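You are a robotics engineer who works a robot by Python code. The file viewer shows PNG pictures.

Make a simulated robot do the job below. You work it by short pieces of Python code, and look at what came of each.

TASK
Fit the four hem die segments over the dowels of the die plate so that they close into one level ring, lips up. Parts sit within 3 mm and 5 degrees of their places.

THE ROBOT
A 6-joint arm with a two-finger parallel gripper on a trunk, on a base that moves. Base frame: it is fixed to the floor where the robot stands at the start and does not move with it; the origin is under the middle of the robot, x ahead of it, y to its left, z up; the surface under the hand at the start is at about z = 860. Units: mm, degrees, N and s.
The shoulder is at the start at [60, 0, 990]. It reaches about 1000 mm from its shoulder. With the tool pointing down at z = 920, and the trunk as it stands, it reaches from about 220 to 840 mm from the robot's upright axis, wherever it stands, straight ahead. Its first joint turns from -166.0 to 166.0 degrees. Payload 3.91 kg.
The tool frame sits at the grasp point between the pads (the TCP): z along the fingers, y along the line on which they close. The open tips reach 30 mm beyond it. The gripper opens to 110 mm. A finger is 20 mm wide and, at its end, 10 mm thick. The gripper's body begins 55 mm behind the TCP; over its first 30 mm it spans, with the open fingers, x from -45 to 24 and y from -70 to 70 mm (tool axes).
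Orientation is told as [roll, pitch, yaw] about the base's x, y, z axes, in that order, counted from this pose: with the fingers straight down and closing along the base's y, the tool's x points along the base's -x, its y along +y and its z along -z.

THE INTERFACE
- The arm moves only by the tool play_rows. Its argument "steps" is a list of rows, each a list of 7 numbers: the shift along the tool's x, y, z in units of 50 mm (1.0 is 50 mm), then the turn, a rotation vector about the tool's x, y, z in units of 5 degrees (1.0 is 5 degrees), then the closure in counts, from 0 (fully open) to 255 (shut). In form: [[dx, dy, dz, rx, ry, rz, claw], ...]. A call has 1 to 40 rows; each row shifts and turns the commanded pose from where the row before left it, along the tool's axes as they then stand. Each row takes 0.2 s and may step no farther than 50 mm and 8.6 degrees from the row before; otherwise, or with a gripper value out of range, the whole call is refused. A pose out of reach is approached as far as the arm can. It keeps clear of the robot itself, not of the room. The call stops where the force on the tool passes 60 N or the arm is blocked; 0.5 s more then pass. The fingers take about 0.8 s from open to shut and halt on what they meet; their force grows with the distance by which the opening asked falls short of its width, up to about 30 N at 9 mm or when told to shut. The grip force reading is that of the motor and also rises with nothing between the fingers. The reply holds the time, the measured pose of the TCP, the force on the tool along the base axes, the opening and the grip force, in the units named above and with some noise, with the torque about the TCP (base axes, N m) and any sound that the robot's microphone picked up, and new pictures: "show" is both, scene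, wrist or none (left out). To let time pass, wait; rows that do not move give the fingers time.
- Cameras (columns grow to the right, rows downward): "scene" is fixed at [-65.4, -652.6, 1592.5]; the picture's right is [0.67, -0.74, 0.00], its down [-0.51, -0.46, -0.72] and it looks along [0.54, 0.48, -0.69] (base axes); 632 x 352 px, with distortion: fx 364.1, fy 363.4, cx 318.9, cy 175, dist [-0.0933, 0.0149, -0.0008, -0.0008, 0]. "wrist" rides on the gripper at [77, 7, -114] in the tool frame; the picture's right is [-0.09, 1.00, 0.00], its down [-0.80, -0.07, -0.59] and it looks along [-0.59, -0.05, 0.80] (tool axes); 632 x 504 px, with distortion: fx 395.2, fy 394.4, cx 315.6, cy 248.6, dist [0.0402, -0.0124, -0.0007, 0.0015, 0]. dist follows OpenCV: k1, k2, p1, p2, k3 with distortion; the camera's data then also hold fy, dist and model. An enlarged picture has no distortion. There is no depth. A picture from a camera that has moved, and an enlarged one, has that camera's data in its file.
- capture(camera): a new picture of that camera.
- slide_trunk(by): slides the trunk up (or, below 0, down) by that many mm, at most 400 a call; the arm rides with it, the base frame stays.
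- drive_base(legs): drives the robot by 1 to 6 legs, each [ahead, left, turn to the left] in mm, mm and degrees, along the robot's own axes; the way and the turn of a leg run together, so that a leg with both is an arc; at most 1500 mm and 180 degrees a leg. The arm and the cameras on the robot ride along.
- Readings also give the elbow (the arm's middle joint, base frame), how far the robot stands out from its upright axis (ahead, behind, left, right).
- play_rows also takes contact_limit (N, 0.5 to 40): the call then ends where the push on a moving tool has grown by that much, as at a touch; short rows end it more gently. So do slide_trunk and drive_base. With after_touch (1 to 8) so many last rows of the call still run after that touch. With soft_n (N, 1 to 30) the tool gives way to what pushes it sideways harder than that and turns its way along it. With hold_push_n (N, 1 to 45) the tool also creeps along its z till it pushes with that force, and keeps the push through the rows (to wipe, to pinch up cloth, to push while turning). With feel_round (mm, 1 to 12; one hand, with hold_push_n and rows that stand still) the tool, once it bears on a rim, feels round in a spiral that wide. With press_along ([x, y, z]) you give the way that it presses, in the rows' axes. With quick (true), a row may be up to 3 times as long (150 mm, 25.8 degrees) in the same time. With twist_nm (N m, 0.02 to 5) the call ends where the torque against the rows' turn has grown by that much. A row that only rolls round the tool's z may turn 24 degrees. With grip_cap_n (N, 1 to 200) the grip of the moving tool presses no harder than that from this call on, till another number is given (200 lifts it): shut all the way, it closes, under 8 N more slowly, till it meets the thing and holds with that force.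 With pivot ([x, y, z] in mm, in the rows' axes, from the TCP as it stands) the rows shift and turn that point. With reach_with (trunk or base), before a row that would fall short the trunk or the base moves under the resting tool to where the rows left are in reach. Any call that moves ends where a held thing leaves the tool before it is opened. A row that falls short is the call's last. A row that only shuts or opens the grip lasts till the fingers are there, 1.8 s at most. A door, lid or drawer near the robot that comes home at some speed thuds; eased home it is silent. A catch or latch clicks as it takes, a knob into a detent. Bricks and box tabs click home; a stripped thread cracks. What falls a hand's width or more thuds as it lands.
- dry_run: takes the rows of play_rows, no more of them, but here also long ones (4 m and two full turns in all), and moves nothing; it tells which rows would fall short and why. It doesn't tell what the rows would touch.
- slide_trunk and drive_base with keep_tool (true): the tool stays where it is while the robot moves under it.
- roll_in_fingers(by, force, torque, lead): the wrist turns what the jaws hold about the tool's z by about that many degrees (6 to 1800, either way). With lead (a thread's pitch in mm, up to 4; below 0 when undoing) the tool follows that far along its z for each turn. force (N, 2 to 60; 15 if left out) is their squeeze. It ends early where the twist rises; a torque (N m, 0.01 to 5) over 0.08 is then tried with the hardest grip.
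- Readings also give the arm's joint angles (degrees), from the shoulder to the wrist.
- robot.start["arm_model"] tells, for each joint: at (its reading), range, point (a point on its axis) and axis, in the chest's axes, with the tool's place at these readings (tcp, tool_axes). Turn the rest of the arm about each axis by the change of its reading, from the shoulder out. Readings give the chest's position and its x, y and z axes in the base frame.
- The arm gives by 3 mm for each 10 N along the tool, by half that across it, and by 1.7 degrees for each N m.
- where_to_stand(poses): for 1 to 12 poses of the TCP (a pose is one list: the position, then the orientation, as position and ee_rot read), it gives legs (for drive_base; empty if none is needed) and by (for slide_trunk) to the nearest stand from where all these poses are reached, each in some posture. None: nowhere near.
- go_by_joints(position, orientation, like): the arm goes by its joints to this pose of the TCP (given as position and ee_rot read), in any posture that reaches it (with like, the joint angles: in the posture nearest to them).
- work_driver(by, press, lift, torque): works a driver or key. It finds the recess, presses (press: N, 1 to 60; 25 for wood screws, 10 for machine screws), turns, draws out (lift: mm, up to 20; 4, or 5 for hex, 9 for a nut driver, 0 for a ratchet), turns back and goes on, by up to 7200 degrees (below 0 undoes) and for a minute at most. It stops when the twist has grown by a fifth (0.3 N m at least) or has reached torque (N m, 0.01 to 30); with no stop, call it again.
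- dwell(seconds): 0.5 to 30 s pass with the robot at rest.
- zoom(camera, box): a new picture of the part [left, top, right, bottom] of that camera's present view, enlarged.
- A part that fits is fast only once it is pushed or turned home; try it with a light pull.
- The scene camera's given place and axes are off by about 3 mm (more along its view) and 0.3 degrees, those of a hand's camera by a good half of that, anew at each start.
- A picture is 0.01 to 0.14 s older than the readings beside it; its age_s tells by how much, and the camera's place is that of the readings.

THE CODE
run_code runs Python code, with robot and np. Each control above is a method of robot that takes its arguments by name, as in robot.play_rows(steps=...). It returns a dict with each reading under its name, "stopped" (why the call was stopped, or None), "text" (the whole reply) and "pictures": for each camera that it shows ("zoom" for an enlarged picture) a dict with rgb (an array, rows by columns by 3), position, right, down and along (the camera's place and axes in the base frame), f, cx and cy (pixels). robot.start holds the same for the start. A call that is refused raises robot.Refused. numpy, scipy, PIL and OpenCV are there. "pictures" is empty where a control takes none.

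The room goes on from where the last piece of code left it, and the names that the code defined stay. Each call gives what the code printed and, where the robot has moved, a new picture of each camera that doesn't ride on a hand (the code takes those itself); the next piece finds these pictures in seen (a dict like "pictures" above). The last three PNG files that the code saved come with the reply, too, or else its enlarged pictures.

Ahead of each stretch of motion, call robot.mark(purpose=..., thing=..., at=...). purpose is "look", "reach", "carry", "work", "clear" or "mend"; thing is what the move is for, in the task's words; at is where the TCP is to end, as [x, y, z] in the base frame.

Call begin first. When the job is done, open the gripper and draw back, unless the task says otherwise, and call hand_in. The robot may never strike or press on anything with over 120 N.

Request:
begin()

```text
The code runs in /workdir/runs/start0.
time_s: 0.0
position: [508.9, -97.3, 1216.8]
ee_rot: [0.0, 0.0, 0.1]
wrist_force: [-0.2, -0.3, 0.6]
moment: [0.0, 0.02, -0.01]
finger_gap: 109.9
grip_force: 0.0
joint angles: [4.1, 18.7, 0.0, 61.9, 0.0, 99.3, -4.1]
elbow: [152.9, -6.2, 1414.4]
trunk travel left (down, up): [-405.0, 135.0]
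robot x, y, heading: [-2.1, -2.3, -0.1]
stands out: [554.0, 280.0, 280.0, 280.0]
chest position: [0.8, -0.6, 990.6]
chest axes: [[1.0, 0.0, -0.0008], [0.0, 1.0, 0.0002], [0.0008, -0.0002, 1.0]]
at 0 s; pictures: scene
```

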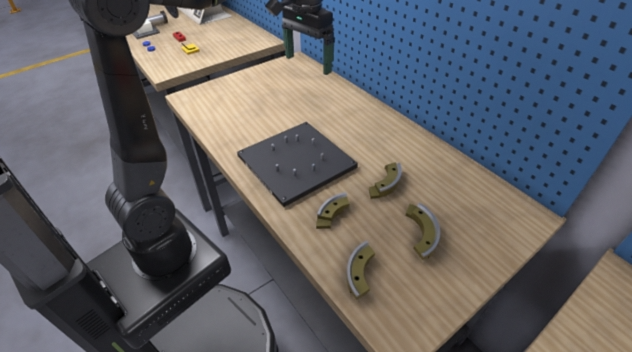

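```python
from PIL import Image
import cv2
print(robot.start.keys())
print(robot.start['arm_model'])
def save(p,name,scale=1):
    im=Image.fromarray(np.asarray(p['rgb']).astype(np.uint8))
    if scale!=1: im=im.resize((int(im.width*scale),int(im.height*scale)),Image.LANCZOS)
    im.save(name)
w0=robot.capture(camera='wrist')['pictures']['wrist']
save(w0,'w0.png',2)
z1=robot.zoom(camera='scene',box=[230,115,365,210])['pictures']['zoom']
z2=robot.zoom(camera='scene',box=[300,150,460,305])['pictures']['zoom']
save(z1,'z1.png');save(z2,'z2.png')
for p in (w0,z1,z2): print({k:(v if k!='rgb' else v.shape) for k,v in p.items()})
```

```text
dict_keys(['stopped', 'text', 'time_s', 'position', 'ee_rot', 'wrist_force', 'moment', 'finger_gap', 'grip_force', 'joint angles', 'elbow', 'trunk travel left (down, up)', 'robot x, y, heading', 'stands out', 'chest position', 'chest axes', 'pictures', 'arm_model'])
{'at': [4.05, 18.74, 0.0, 61.92, 0.0, 99.35, -4.06], 'range': [[-164.0, 164.0], [-84.0, 118.0], [0.0, 0.0], [2.0, 152.0], [-164.0, 164.0], [-115.0, 115.0], [-172.0, 172.0]], 'point': [[59.4, 0.1, -179.8], [59.2, 0.2, 0.2], [100.5, -2.7, 122.4], [149.4, -6.2, 423.5], [270.9, -14.8, 393.0], [507.3, -96.8, 432.9], [507.3, -96.8, 362.9]], 'axis': [[0.0008, -0.0002, -1.0], [0.0707, 0.9975, -0.0001], [0.0, 0.0, 0.0], [0.0707, 0.9975, -0.0001], [0.9841, -0.0697, 0.1632], [0.0707, 0.9975, -0.0002], [0.0007, -0.0002, -1.0]], 'slides': [False, False, False, False, False, False, False], 'tcp': [507.4, -96.8, 227.9], 'tool_axes': [[-1.0, 0.0, -0.0007], [0.0, 1.0, -0.0002], [0.0007, -0.0002, -1.0]]}
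{'position': array([ 433. ,  -90.4, 1330.6]), 'right': array([8.770e-02, 9.961e-01, 6.000e-04]), 'down': array([ 0.8025, -0.0709,  0.5925]), 'along': array([ 0.5902, -0.0515, -0.8056]), 'f': 395.2, 'cx': 315.6, 'cy': 248.6, 'fy': 394.4, 'dist': array([ 0.0402, -0.0124, -0.0007,  0.0015,  0.    ]), 'model': 'radial', 'age_s': 0.048, 'rgb': (504, 632, 3)}
{'position': array([ -65.4, -652.6, 1592.5]), 'right': array([ 0.6696, -0.7427,  0.    ]), 'down': array([-0.5145, -0.4638, -0.7212]), 'along': array([ 0.5357,  0.4829, -0.6927]), 'f': 1334.1, 'cx': 395.1, 'cy': 221.7, 'age_s': 0.025, 'rgb': (351, 632, 3)}
{'position': array([ -65.4, -652.6, 1592.5]), 'right': array([ 0.6696, -0.7427,  0.    ]), 'down': array([-0.5145, -0.4638, -0.7212]), 'along': array([ 0.5357,  0.4829, -0.6927]), 'f': 802.0, 'cx': 177.1, 'cy': 55.8, 'age_s': 0.025, 'rgb': (351, 632, 3)}
at 0 s; pictures: w0.png, z1.png, z2.png
```

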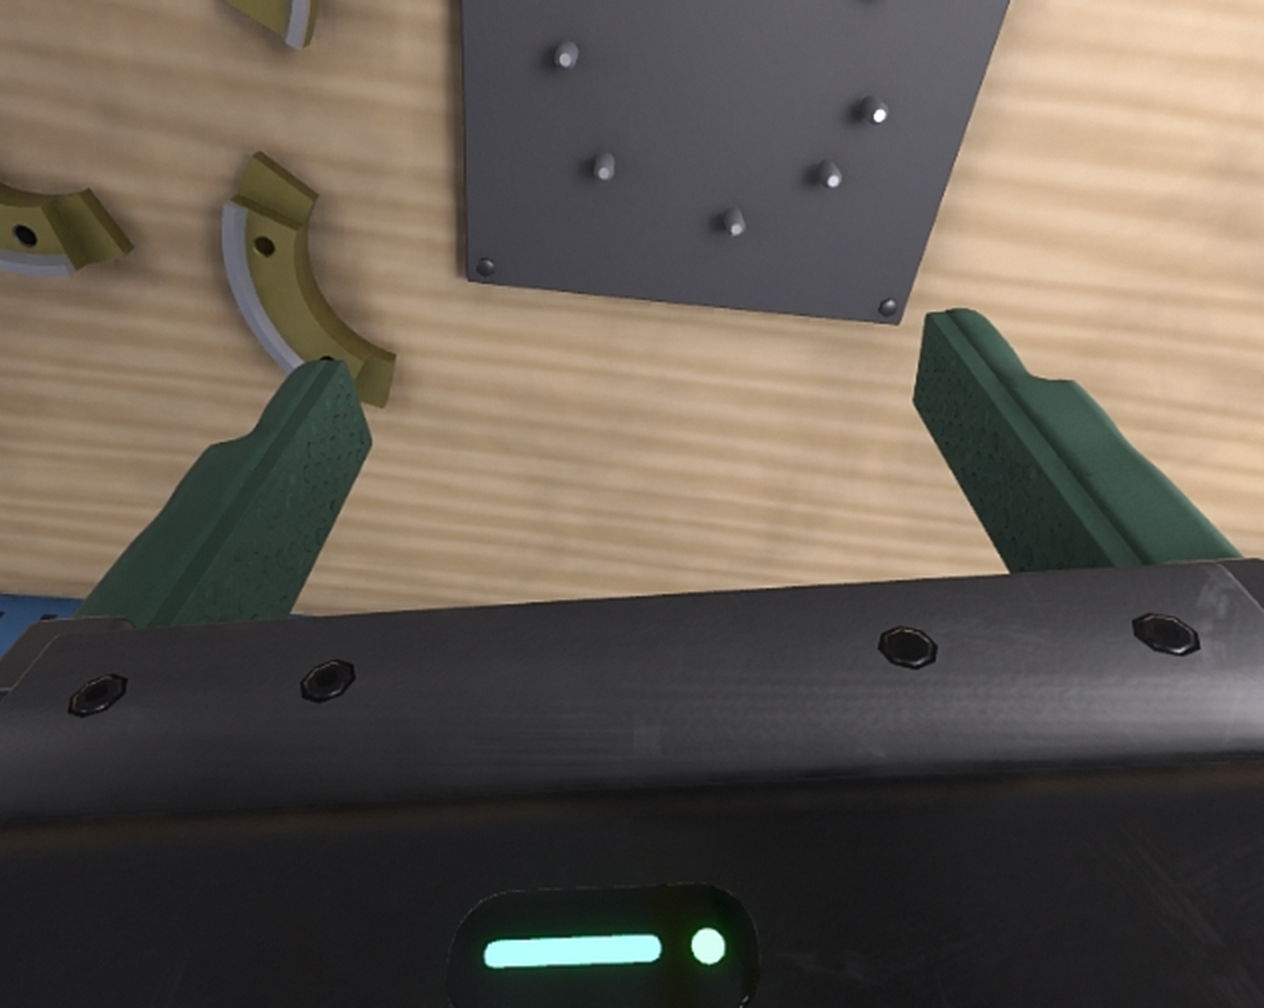

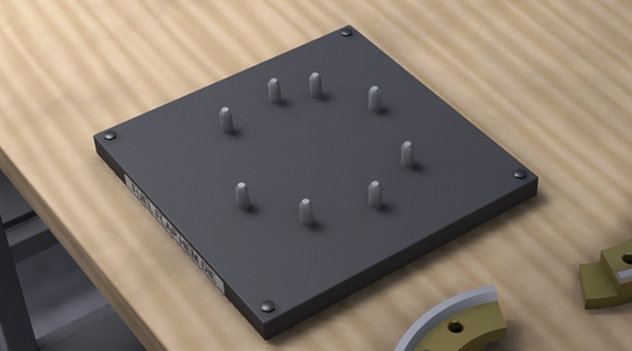

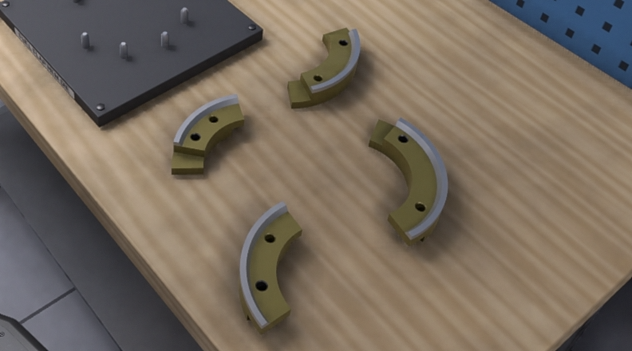

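```python
boxes={'A':[355,155,420,205],'B':[300,185,365,235],'C':[385,198,460,262],'D':[325,235,395,302]}
Z={}
for k,b in boxes.items():
    Z[k]=robot.zoom(camera='scene',box=b)['pictures']['zoom']
    print(k,Z[k]['f'],Z[k]['cx'],Z[k]['cy'],Z[k]['rgb'].shape)
def up(a,s): return cv2.resize(np.asarray(a).astype(np.uint8),None,fx=s,fy=s,interpolation=cv2.INTER_CUBIC)
Image.fromarray(np.vstack([up(Z['A']['rgb'],2),up(Z['B']['rgb'],2)])).save('a.png')
Image.fromarray(np.vstack([up(Z['C']['rgb'],2),up(Z['D']['rgb'],2)])).save('b.png')
Z['P']=robot.zoom(camera='scene',box=[255,128,345,185])['pictures']['zoom']
save(Z['P'],'c.png',2)
print(Z['P']['f'],Z['P']['cx'],Z['P']['cy'])
```

```text
A 2530.3 -163.8 140.1 (351, 632, 3)
B 2534.9 220.6 -69.7 (351, 632, 3)
C 1939.3 -244.6 -123.4 (351, 632, 3)
D 1850.8 103.5 -306.8 (351, 632, 3)
2228.4 432.2 289.2
at 0 s; pictures: a.png, b.png, c.png
```

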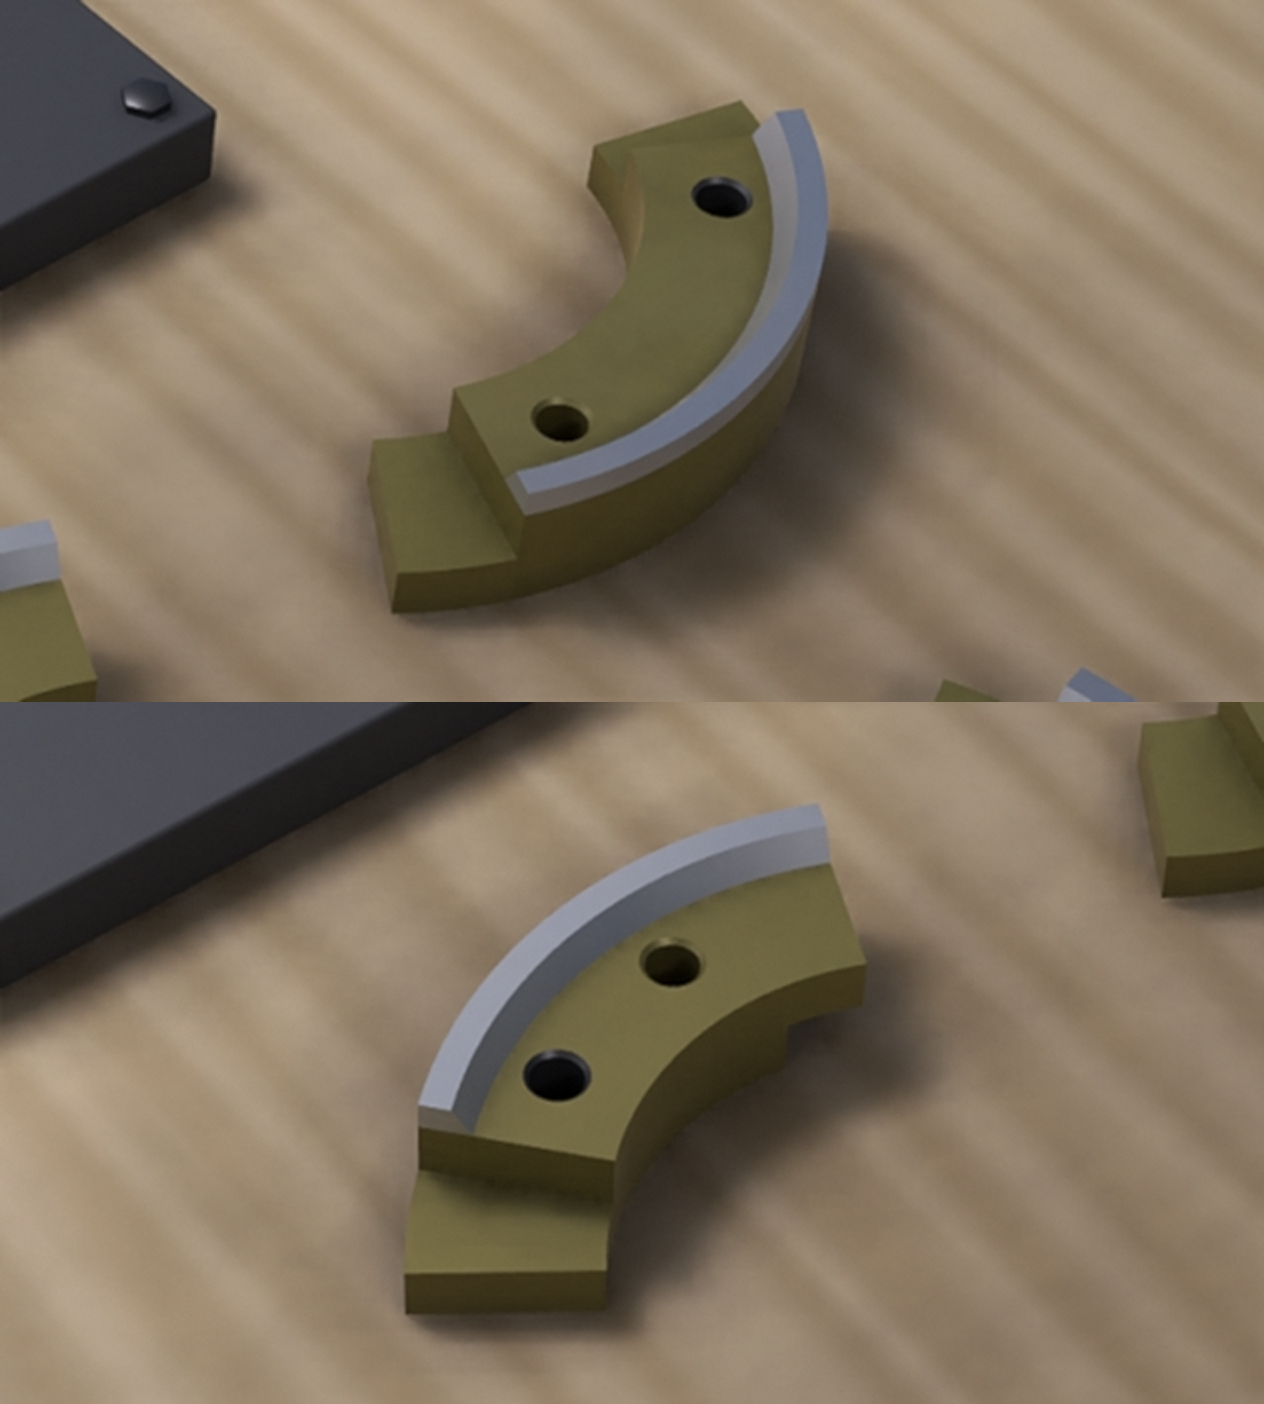

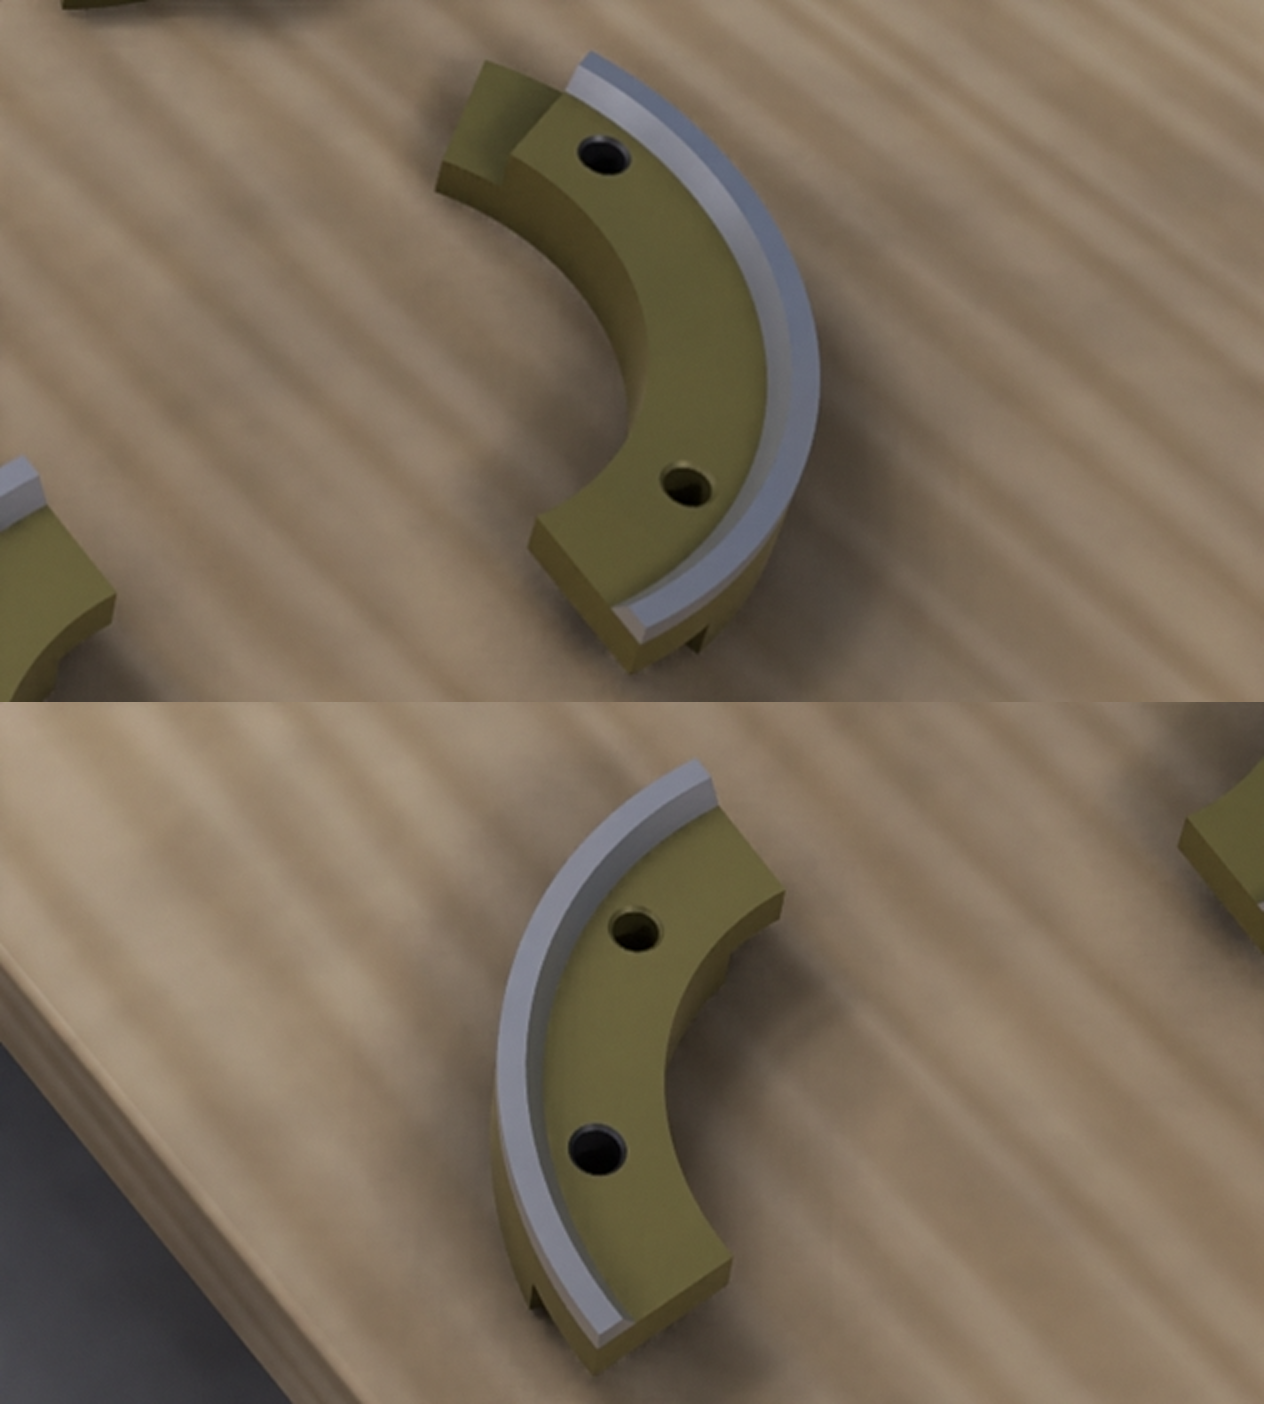

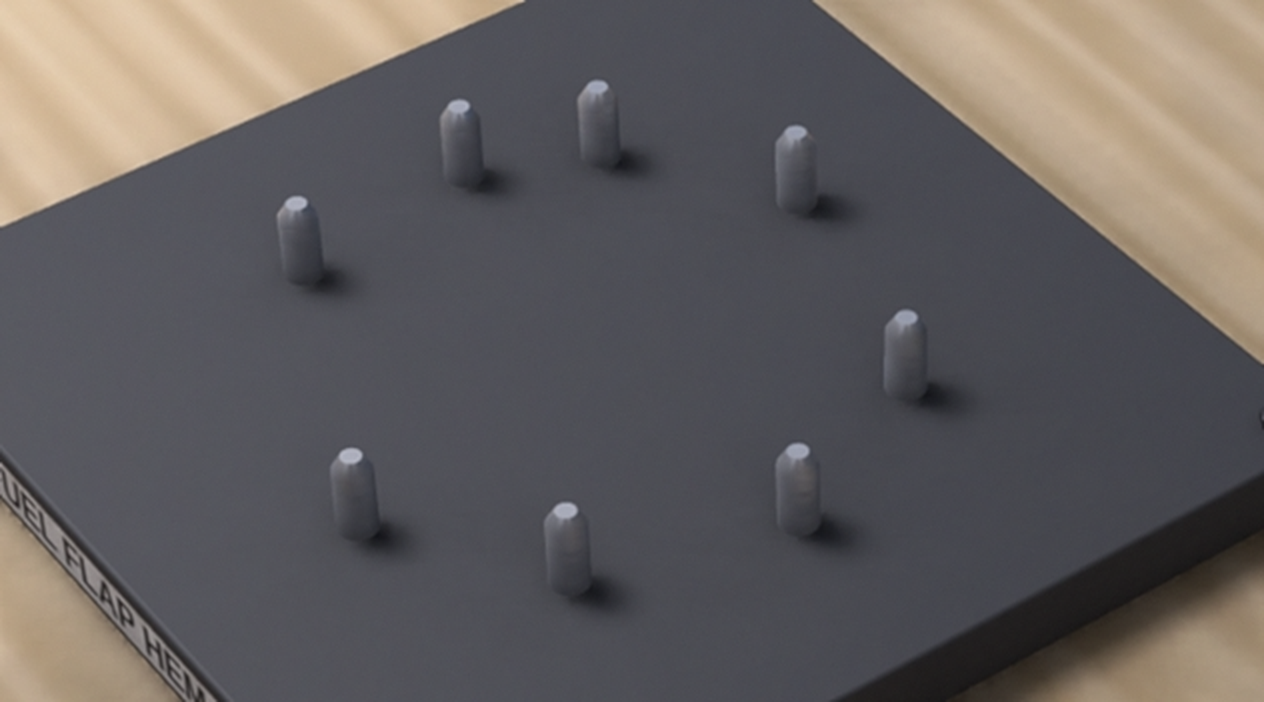

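```python
WZ={}
WZ['P']=robot.zoom(camera='wrist',box=[260,0,460,140])['pictures']['zoom']
WZ['A']=robot.zoom(camera='wrist',box=[80,65,230,210])['pictures']['zoom']
WZ['C']=robot.zoom(camera='wrist',box=[0,0,170,150])['pictures']['zoom']
for k in WZ:
    print(k,{a:(v if a!='rgb' else v.shape) for a,v in WZ[k].items()}); save(WZ[k],f'w{k}.png',2)
```

```text
P {'position': array([ 433. ,  -90.4, 1330.6]), 'right': array([8.770e-02, 9.961e-01, 6.000e-04]), 'down': array([ 0.8025, -0.0709,  0.5925]), 'along': array([ 0.5902, -0.0515, -0.8056]), 'f': 1258.9, 'cx': 176.6, 'cy': 812.4, 'age_s': 0.048, 'rgb': (504, 632, 3)}
A {'position': array([ 433. ,  -90.4, 1330.6]), 'right': array([8.770e-02, 9.961e-01, 6.000e-04]), 'down': array([ 0.8025, -0.0709,  0.5925]), 'along': array([ 0.5902, -0.0515, -0.8056]), 'f': 1384.1, 'cx': 873.0, 'cy': 638.0, 'age_s': 0.048, 'rgb': (504, 632, 3)}
C {'position': array([ 433. ,  -90.4, 1330.6]), 'right': array([8.770e-02, 9.961e-01, 6.000e-04]), 'down': array([ 0.8025, -0.0709,  0.5925]), 'along': array([ 0.5902, -0.0515, -0.8056]), 'f': 1346.4, 'cx': 1088.2, 'cy': 833.6, 'age_s': 0.048, 'rgb': (504, 632, 3)}
at 0 s; pictures: wP.png, wA.png, wC.png
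```

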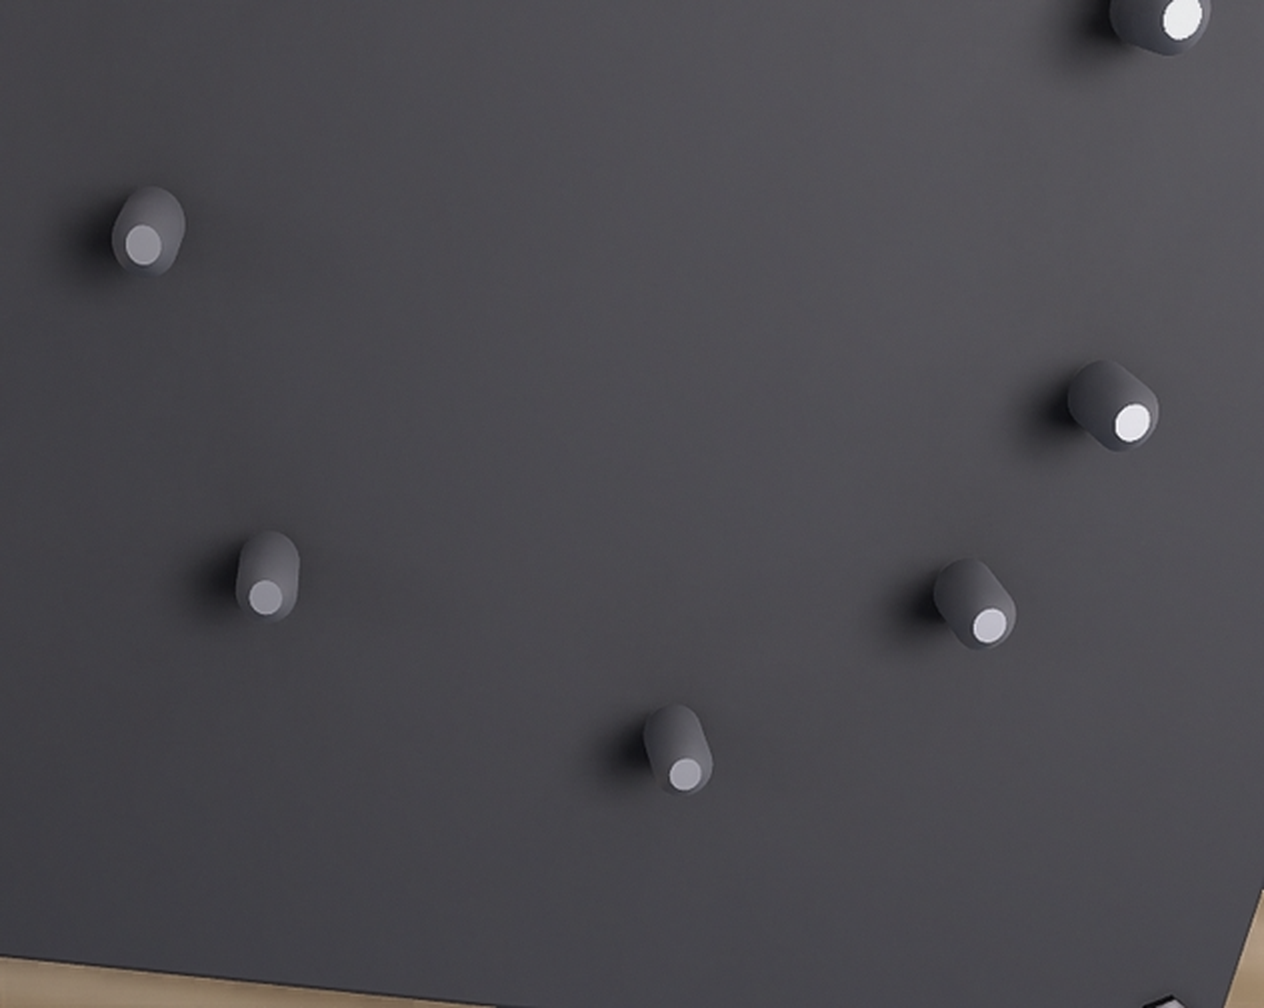

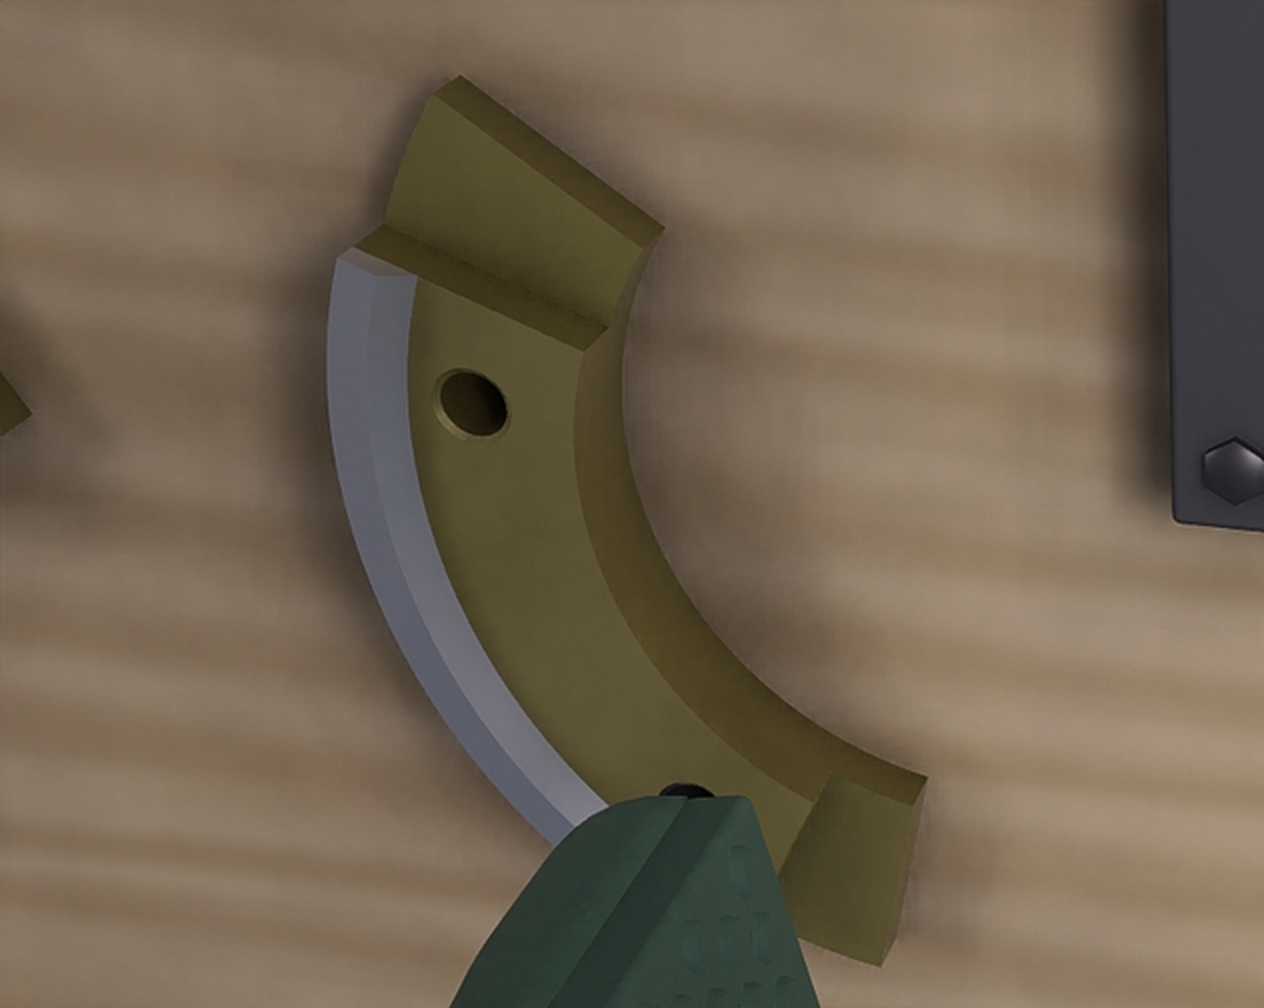

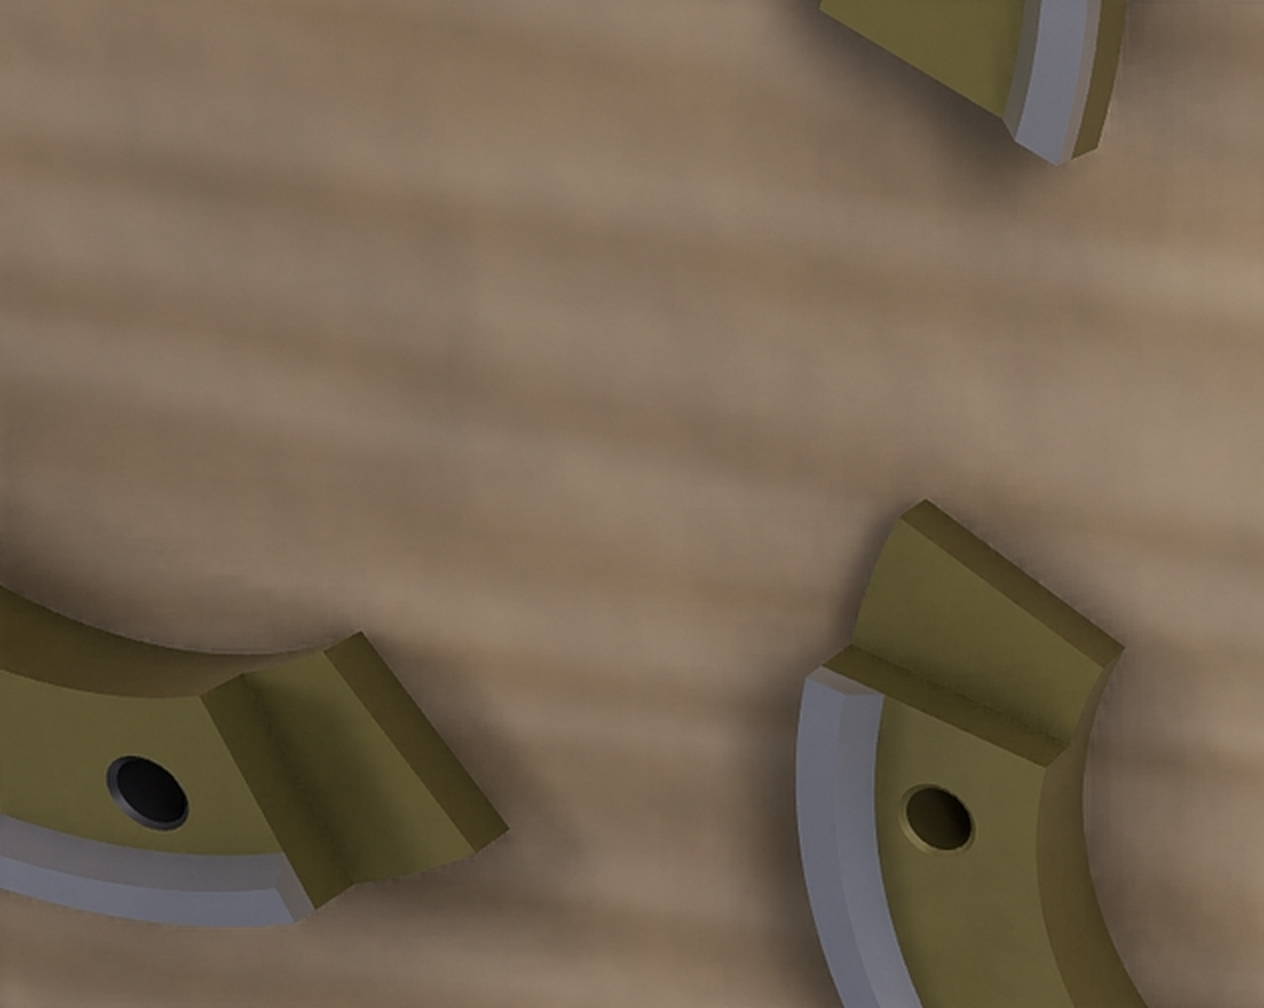

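```python
def axes(p):
    M=np.array([p['right'],p['down'],p['along']],float).T
    U,_,Vt=np.linalg.svd(M); return U@Vt
def ray(p,uv,s=2):
    u=(uv[0]+.5)/s-.5; v=(uv[1]+.5)/s-.5
    if 'dist' in p:
        K=np.array([[p['f'],0,p['cx']],[0,p['fy'],p['cy']],[0,0,1]])
        x,y=cv2.undistortPoints(np.array([[[u,v]]],float),K,np.array(p['dist']))[0,0]
    else: x=(u-p['cx'])/p['f']; y=(v-p['cy'])/p['f']
    d=axes(p)@np.array([x,y,1]); return np.array(p['position'],float),d/np.linalg.norm(d)
def onz(p,uv,z,s=2):
    o,d=ray(p,uv,s); return o+d*(z-o[2])/d[2]
def tri(rs):
    A=sum(np.eye(3)-np.outer(d,d) for o,d in rs); b=sum((np.eye(3)-np.outer(d,d))@o for o,d in rs)
    X=np.linalg.solve(A,b); return X,[round(float(np.linalg.norm(np.cross(X-o,d))),2) for o,d in rs]
def proj(p,X,s=2):
    c=(np.atleast_2d(X)-p['position'])@axes(p)
    if 'dist' in p:
        K=np.array([[p['f'],0,p['cx']],[0,p['fy'],p['cy']],[0,0,1]])
        uv=cv2.projectPoints(c.reshape(-1,1,3),np.zeros(3),np.zeros(3),K,np.array(p['dist']))[0][:,0]
    else: uv=np.c_[c[:,0]/c[:,2]*p['f']+p['cx'],c[:,1]/c[:,2]*p['f']+p['cy']]
    return (uv+.5)*s-.5
np.set_printoptions(precision=2,suppress=True,linewidth=150)
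sd=[(296,203),(459,106),(597,87),(796,132),(906,317),(798,451),(566,510),(350,455)]
wd=[(1183,18),(1132,422),(989,624),(685,774),(265,597),(143,244)]
for a,b in zip(sd,wd): print(tri([ray(Z['P'],a),ray(WZ['P'],b)]))
print('A')
for n,a,b in [('hole',(561,419),(472,403)),('in top',(455,389),(584,351)),('in tongue',(373,441),(641,249)),('out tongue',(397,572),(435,95)),('out bot',(393,612),(461,74)),('far in tongue',(595,146),(912,805)),('far in bot',(588,186),(928,777)),('far out tongue',(741,100),(881,966)),('plate corner',(216,111),(1173,521))]:
    print(n,tri([ray(Z['A'],a),ray(WZ['A'],b)]))
print('C')
for n,a,b in [('hole',(604,154),(147,793)),('in top',(511,153),(201,695)),('in tongue',(443,160),(324,651)),('in bot',(436,190),(362,631)),('out tongue',(486,60),(474,852))]:
    print(n,tri([ray(Z['C'],a),ray(WZ['C'],b)]))
```

```text
(array([473.5 ,  24.73, 900.72]), [2.45, 2.45])
(array([527.17,  22.62, 900.58]), [2.47, 2.47])
(array([556.13,   2.34, 900.2 ]), [2.45, 2.45])
(array([576.6 , -47.44, 899.65]), [2.43, 2.43])
(array([ 541.63, -115.52,  899.84]), [2.37, 2.37])
(array([ 489.27, -128.5 ,  900.01]), [2.47, 2.47])
A
hole (array([ 569.44, -312.77,  881.55]), [2.54, 2.54])
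in top (array([ 562.96, -291.95,  880.86]), [2.53, 2.53])
in tongue (array([ 550.86, -282.34,  868.94]), [2.35, 2.35])
out tongue (array([ 524.93, -307.03,  869.13]), [2.44, 2.44])
out bot (array([ 524.69, -307.23,  857.77]), [2.79, 2.79])
far in tongue (array([ 653.28, -265.19,  868.32]), [2.56, 2.56])
far in bot (array([ 653.38, -265.06,  856.63]), [2.58, 2.58])
far out tongue (array([ 686.28, -280.17,  868.29]), [2.59, 2.59])
plate corner (array([ 600.77, -203.7 ,  876.8 ]), [2.37, 2.37])
C
hole (array([ 553.56, -442.76,  881.76]), [2.42, 2.42])
in top (array([ 539.21, -425.86,  881.3 ]), [2.6, 2.6])
in tongue (array([ 536.93, -410.82,  868.91]), [2.55, 2.55])
in bot (array([ 537.01, -410.8 ,  857.41]), [2.73, 2.73])
out tongue (array([ 571.82, -401.41,  869.03]), [2.44, 2.44])
at 0 s; pictures: none, as the robot has not moved
```

```python
D=np.array([onz(Z['P'],a,900.2) for a in sd])
def circ(P):
    A=np.c_[2*P[:,0],2*P[:,1],np.ones(len(P))]; b=(P[:,:2]**2).sum(1); s=np.linalg.lstsq(A,b,rcond=None)[0]
    return s[:2],np.sqrt(s[2]+s[0]**2+s[1]**2)
c,r=circ(D); print(c,r)
for i in range(8):
    print(i,D[i],'r',round(np.linalg.norm(D[i,:2]-c),1),'ang',round(np.degrees(np.arctan2(*(D[i,:2]-c)[::-1])),1),'next',round(np.linalg.norm(D[i]-D[(i+1)%8]),1))
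H={'A':[(722,197),(561,419)],'B':[(557,1075-702),(672,962-702)],'C':[(604,154),(686,484)],'D':[(597,1149-702),(635,929-702)]}
inner={'A':[(455,389),(520,368),(580,332),(622,280),(643,215),(634,148)],'B':[(615,1160-702),(640,1095-702),(690,1037-702),(770,988-702),(865,962-702)],'C':[(511,153),(580,212),(630,280),(648,350),(628,440),(590,483),(538,517)],'D':[(785,890-702),(720,940-702),(680,1000-702),(665,1080-702),(682,1175-702),(732,1258-702)]}
for k in H:
    h=np.array([onz(Z[k],a,881.4) for a in H[k]])
    P=np.array([onz(Z[k],a,881.4) for a in inner[k]]); cc,rr=circ(P)
    ang=lambda q:round(np.degrees(np.arctan2(q[1]-cc[1],q[0]-cc[0])),1)
    print(k,'black',h[0],'plain',h[1],'d',round(np.linalg.norm(h[0]-h[1]),2),'centre',cc,round(rr,1),'hole r',np.linalg.norm(h[:,:2]-cc,axis=1),'ang',ang(h[0]),ang(h[1]),'ends',ang(P[0]),ang(P[-1]))
for a in [(94,136),(349,25),(538,178),(266,325)]: print(onz(z1,a,876.8,1))
```

```text
[499.68 -51.62] 78.67264711310183
0 [475.4   23.24 900.2 ] r 78.7 ang 108.0 next 53.9
1 [529.28  21.27 900.2 ] r 78.7 ang 67.9 next 35.3
2 [558.15   0.92 900.2 ] r 78.6 ang 41.9 next 53.9
3 [578.39 -48.99 900.2 ] r 78.8 ang 1.9 next 76.2
4 [ 543.62 -116.79  900.2 ] r 78.6 ang -56.0 next 53.9
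5 [ 491.31 -129.9   900.2 ] r 78.7 ang -96.1 next 56.3
6 [ 441.19 -104.19  900.2 ] r 78.6 ang -138.0 next 54.1
7 [421.03 -53.99 900.2 ] r 78.7 ang -178.3 next 94.5
A black [ 648.02 -300.99  881.4 ] plain [ 572.55 -313.33  881.4 ] d 76.48 centre [ 598.19 -235.65] 66.2 hole r [82.18 81.81] ang -52.7 -108.3 ends -119.8 -40.8
B black [ 398.08 -263.21  881.4 ] plain [ 433.32 -261.03  881.4 ] d 35.3 centre [ 421.   -334.94] 59.6 hole r [75.3  74.93] ang 107.7 80.5 ends 121.4 52.2
C black [ 556.79 -443.29  881.4 ] plain [ 485.28 -506.15  881.4 ] d 95.2 centre [ 478.25 -427.27] 63.5 hole r [80.15 79.19] ang -11.5 -84.9 ends 0.6 -110.8
D black [ 297.4  -437.57  881.4 ] plain [ 346.65 -410.25  881.4 ] d 56.33 centre [ 357.76 -489.51] 63.5 hole r [79.64 80.04] ang 139.3 98.0 ends 71.8 165.9
[397.   100.71 876.8 ]
[652.78  51.63 876.8 ]
[ 602.35 -204.88  876.8 ]
[ 346.73 -156.49  876.8 ]
at 0 s; pictures: none, as the robot has not moved
```

```python
from scipy.spatial.transform import Rotation as Rot, Slerp
R0=np.diag([-1.,1,-1])
def Rof(e): return Rot.from_euler('xyz',e,degrees=True).as_matrix()@R0
def claw(gap): return float(np.clip(255*(1-gap/110),0,255))
cmd={'p':np.array(robot.start['position'],float),'e':np.array([0,0,0.]),'c':0.}
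last=robot.start
def rows_of(poses):
    p,R=cmd['p'].copy(),Rof(cmd['e']); rows=[]
    for q,e,c in poses:
        R2=Rof(e)
        rows.append([*(R.T@(np.array(q)-p)/50),*(Rot.from_matrix(R.T@R2).as_rotvec(degrees=True)/5),c]); p,R=np.array(q,float),R2
    return [[float(x) for x in r] for r in rows]
def brief(r):
    print({k:r[k] for k in ('time_s','position','ee_rot','wrist_force','moment','finger_gap','grip_force','joint angles','stopped') if k in r})
def play(poses,**kw):
    global last
    r=robot.play_rows(steps=rows_of(poses),**kw); last=r
    cmd['p'],cmd['e'],cmd['c']=np.array(poses[-1][0],float),np.array(poses[-1][1],float),poses[-1][2]
    if r['stopped']: cmd['p'],cmd['e']=np.array(r['position'],float),np.array(r['ee_rot'],float)
    brief(r); return r
def prof(n,a=0.3):
    t=(np.arange(n)+.5)/n; v=np.minimum(1,np.minimum(t,1-t)/a); s=np.cumsum(v); return s/s[-1]
def path(pts,e,c=None,step=40,dang=8,turn=(0,1),blend=30,nmin=2,a=0.25):
    c=cmd['c'] if c is None else c
    P=[cmd['p']]+[np.array(q,float) for q in pts]; Q=[P[0]]
    for i in range(1,len(P)-1):
        u,v=P[i-1]-P[i],P[i+1]-P[i]; b=min(blend,np.linalg.norm(u)/2,np.linalg.norm(v)/2)
        A_,B_=P[i]+u/np.linalg.norm(u)*b,P[i]+v/np.linalg.norm(v)*b
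        Q+=[(1-t)**2*A_+2*t*(1-t)*P[i]+t*t*B_ for t in np.linspace(0,1,12)]
    Q=np.array(Q+[P[-1]]); L=np.r_[0,np.cumsum(np.linalg.norm(np.diff(Q,axis=0),axis=1)+1e-9)]
    e=np.array(e,float)
    for n in range(nmin,41):
        s=prof(n,a); w=np.clip((s-turn[0])/(turn[1]-turn[0]),0,1)
        if np.diff(np.r_[0,s]).max()*L[-1]<=step and np.diff(np.r_[0,w]).max()*np.linalg.norm(e-cmd['e'])<=dang: break
    else: raise Exception('too long')
    return [(np.array([np.interp(si*L[-1],L,Q[:,k]) for k in range(3)]),cmd['e']+(e-cmd['e'])*wi,c) for si,wi in zip(s,w)]
RH=78.7; RG=80.6
def seg_frame(black,plain):
    b,p=np.array(black[:2]),np.array(plain[:2]); d=np.linalg.norm(b-p); t=(b-p)/d; n=np.array([t[1],-t[0]])
    return (b+p)/2-n*np.sqrt(RH**2-d*d/4),np.degrees(np.arctan2(n[1],n[0]))
def u2(a): return np.array([np.cos(np.radians(a)),np.sin(np.radians(a))])
G={}
for k in H:
    h=[onz(Z[k],a,881.4) for a in H[k]]; cc,a=seg_frame(*h); G[k]=(cc+RG*u2(a),a); print(k,cc,G[k])
g=G['A'][0]+[-4.5,1]
ps=path([[g[0],g[1],1010],[g[0],g[1],950]],[0,0,G['A'][1]+90],claw(66),blend=60,turn=(0,.85))
print(len(ps),robot.dry_run(steps=rows_of(ps))['text'][:300])
robot.mark(purpose='reach',thing='hem die segment with two low tongues',at=[g[0],g[1],892])
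play(ps)
wA1=robot.capture(camera='wrist'); brief(wA1); wA1=wA1['pictures']['wrist']; save(wA1,'w.png',2); print(cmd)
```

```text
A [ 599.19 -239.28] (array([ 612.19, -318.82]), np.float64(-80.71530257329155))
B [ 420.43 -338.67] (array([ 415.46, -258.22]), np.float64(93.53359934103554))
C [ 479.66 -427.65] (array([ 532.87, -488.18]), np.float64(-48.6848112138086))
D [ 357.67 -488.17] (array([ 318.57, -417.69]), np.float64(119.01608642635063))
13 every row is in reach
{'time_s': 3.9, 'position': [608.1, -316.5, 950.5], 'ee_rot': [-0.1, 0.1, 9.3], 'wrist_force': [-0.4, -0.3, -0.1], 'moment': [0.0, -0.04, 0.02], 'finger_gap': 65.5, 'grip_force': 0.1, 'joint angles': [24.1, 49.7, 0.0, 56.6, -0.2, 73.6, -33.3], 'stopped': None}
{'stopped': None}
{'p': array([ 607.69, -317.82,  950.  ]), 'e': array([0.  , 0.  , 9.28]), 'c': 102.0}
at 4 s; pictures: scene, w.png
```

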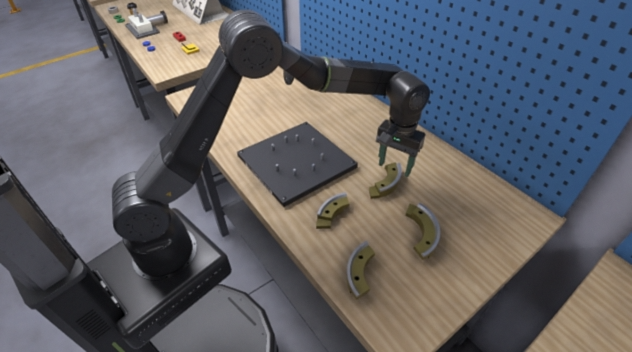

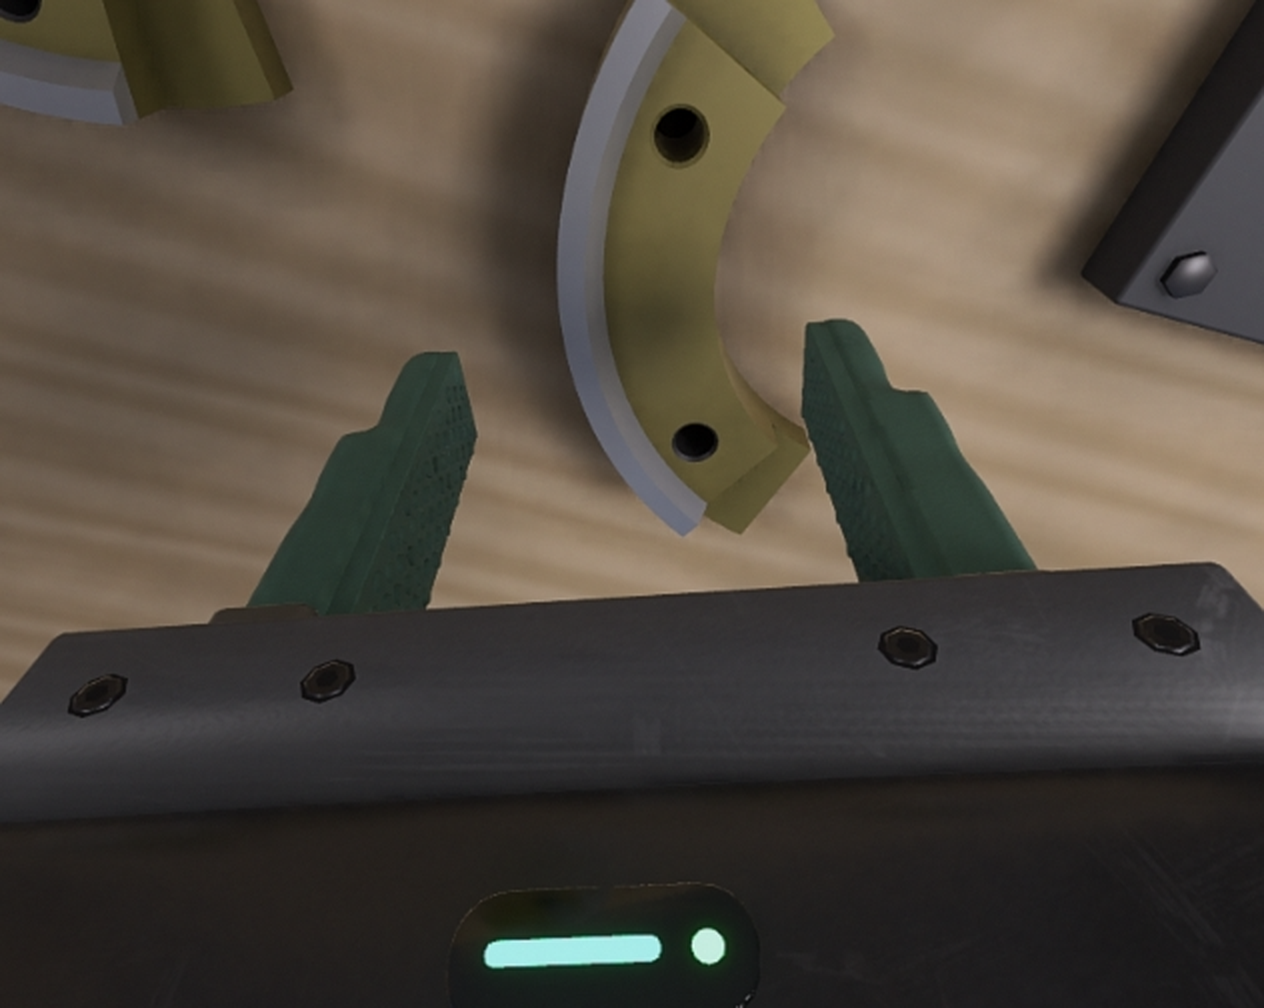

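```python
def wz(box):
    r=robot.zoom(camera='wrist',box=box); return r['pictures']['zoom']
a1=wz([200,0,500,280]); save(a1,'w.png',2); print({k:v for k,v in a1.items() if k!='rgb'})
for i in range(3):
    r=robot.capture(camera='wrist'); print(r['text'],r['pictures']['wrist']['position'],r['pictures']['wrist']['along'].tolist())
for n,a,b,c_ in [('hole',(561,419),(472,403),(681.5,135)),('in top',(455,389),(584,351),(785,106)),('in tongue',(373,441),(641,249),(834,35)),('far in tongue',(595,146),(912,805),(809,449)),('far out tongue',(741,100),(881,966),(741,534)),('plate corner',(216,111),(1173,521),(1116,302))]:
    print(n,tri([ray(wA1,c_),ray(WZ['A'],b)]),tri([ray(wA1,c_),ray(Z['A'],a)]))
print(tri([ray(wA1,(695,442)),ray(Z['A'],(722,197))]))
```

```text
{'position': array([ 530.2, -324.2, 1065.9]), 'right': array([-0.07,  1.  , -0.  ]), 'down': array([0.8 , 0.06, 0.59]), 'along': array([ 0.59,  0.04, -0.8 ]), 'f': 720.1, 'cx': 254.7, 'cy': 446.8, 'age_s': 0.025}
taken [ 530.2 -324.2 1065.9] [0.5923, 0.04, -0.8047]
taken [ 530.2 -324.2 1065.9] [0.5923, 0.04, -0.8047]
taken [ 530.2 -324.2 1065.9] [0.5923, 0.04, -0.8047]
hole (array([ 567.97, -311.44,  880.62]), [0.51, 0.51]) (array([ 568.65, -313.25,  884.58]), [1.9, 1.9])
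in top (array([ 561.08, -290.27,  880.74]), [0.31, 0.31]) (array([ 561.43, -292.86,  885.12]), [2.0, 2.0])
in tongue (array([ 548.92, -280.48,  869.55]), [0.25, 0.25]) (array([ 549.49, -283.13,  873.11]), [2.01, 2.01])
far in tongue (array([ 651.61, -263.65,  869.48]), [1.29, 1.29]) (array([ 653.43, -265.37,  870.43]), [1.65, 1.65])
far out tongue (array([ 684.12, -278.54,  870.28]), [1.49, 1.49]) (array([ 691.39, -278.32,  865.18]), [1.37, 1.37])
plate corner (array([ 598.57, -201.72,  879.37]), [0.85, 0.85]) (array([ 597.02, -207.21,  884.8 ]), [1.77, 1.77])
(array([ 647.35, -299.86,  880.68]), [1.45, 1.45])
at 4 s; pictures: w.png
```

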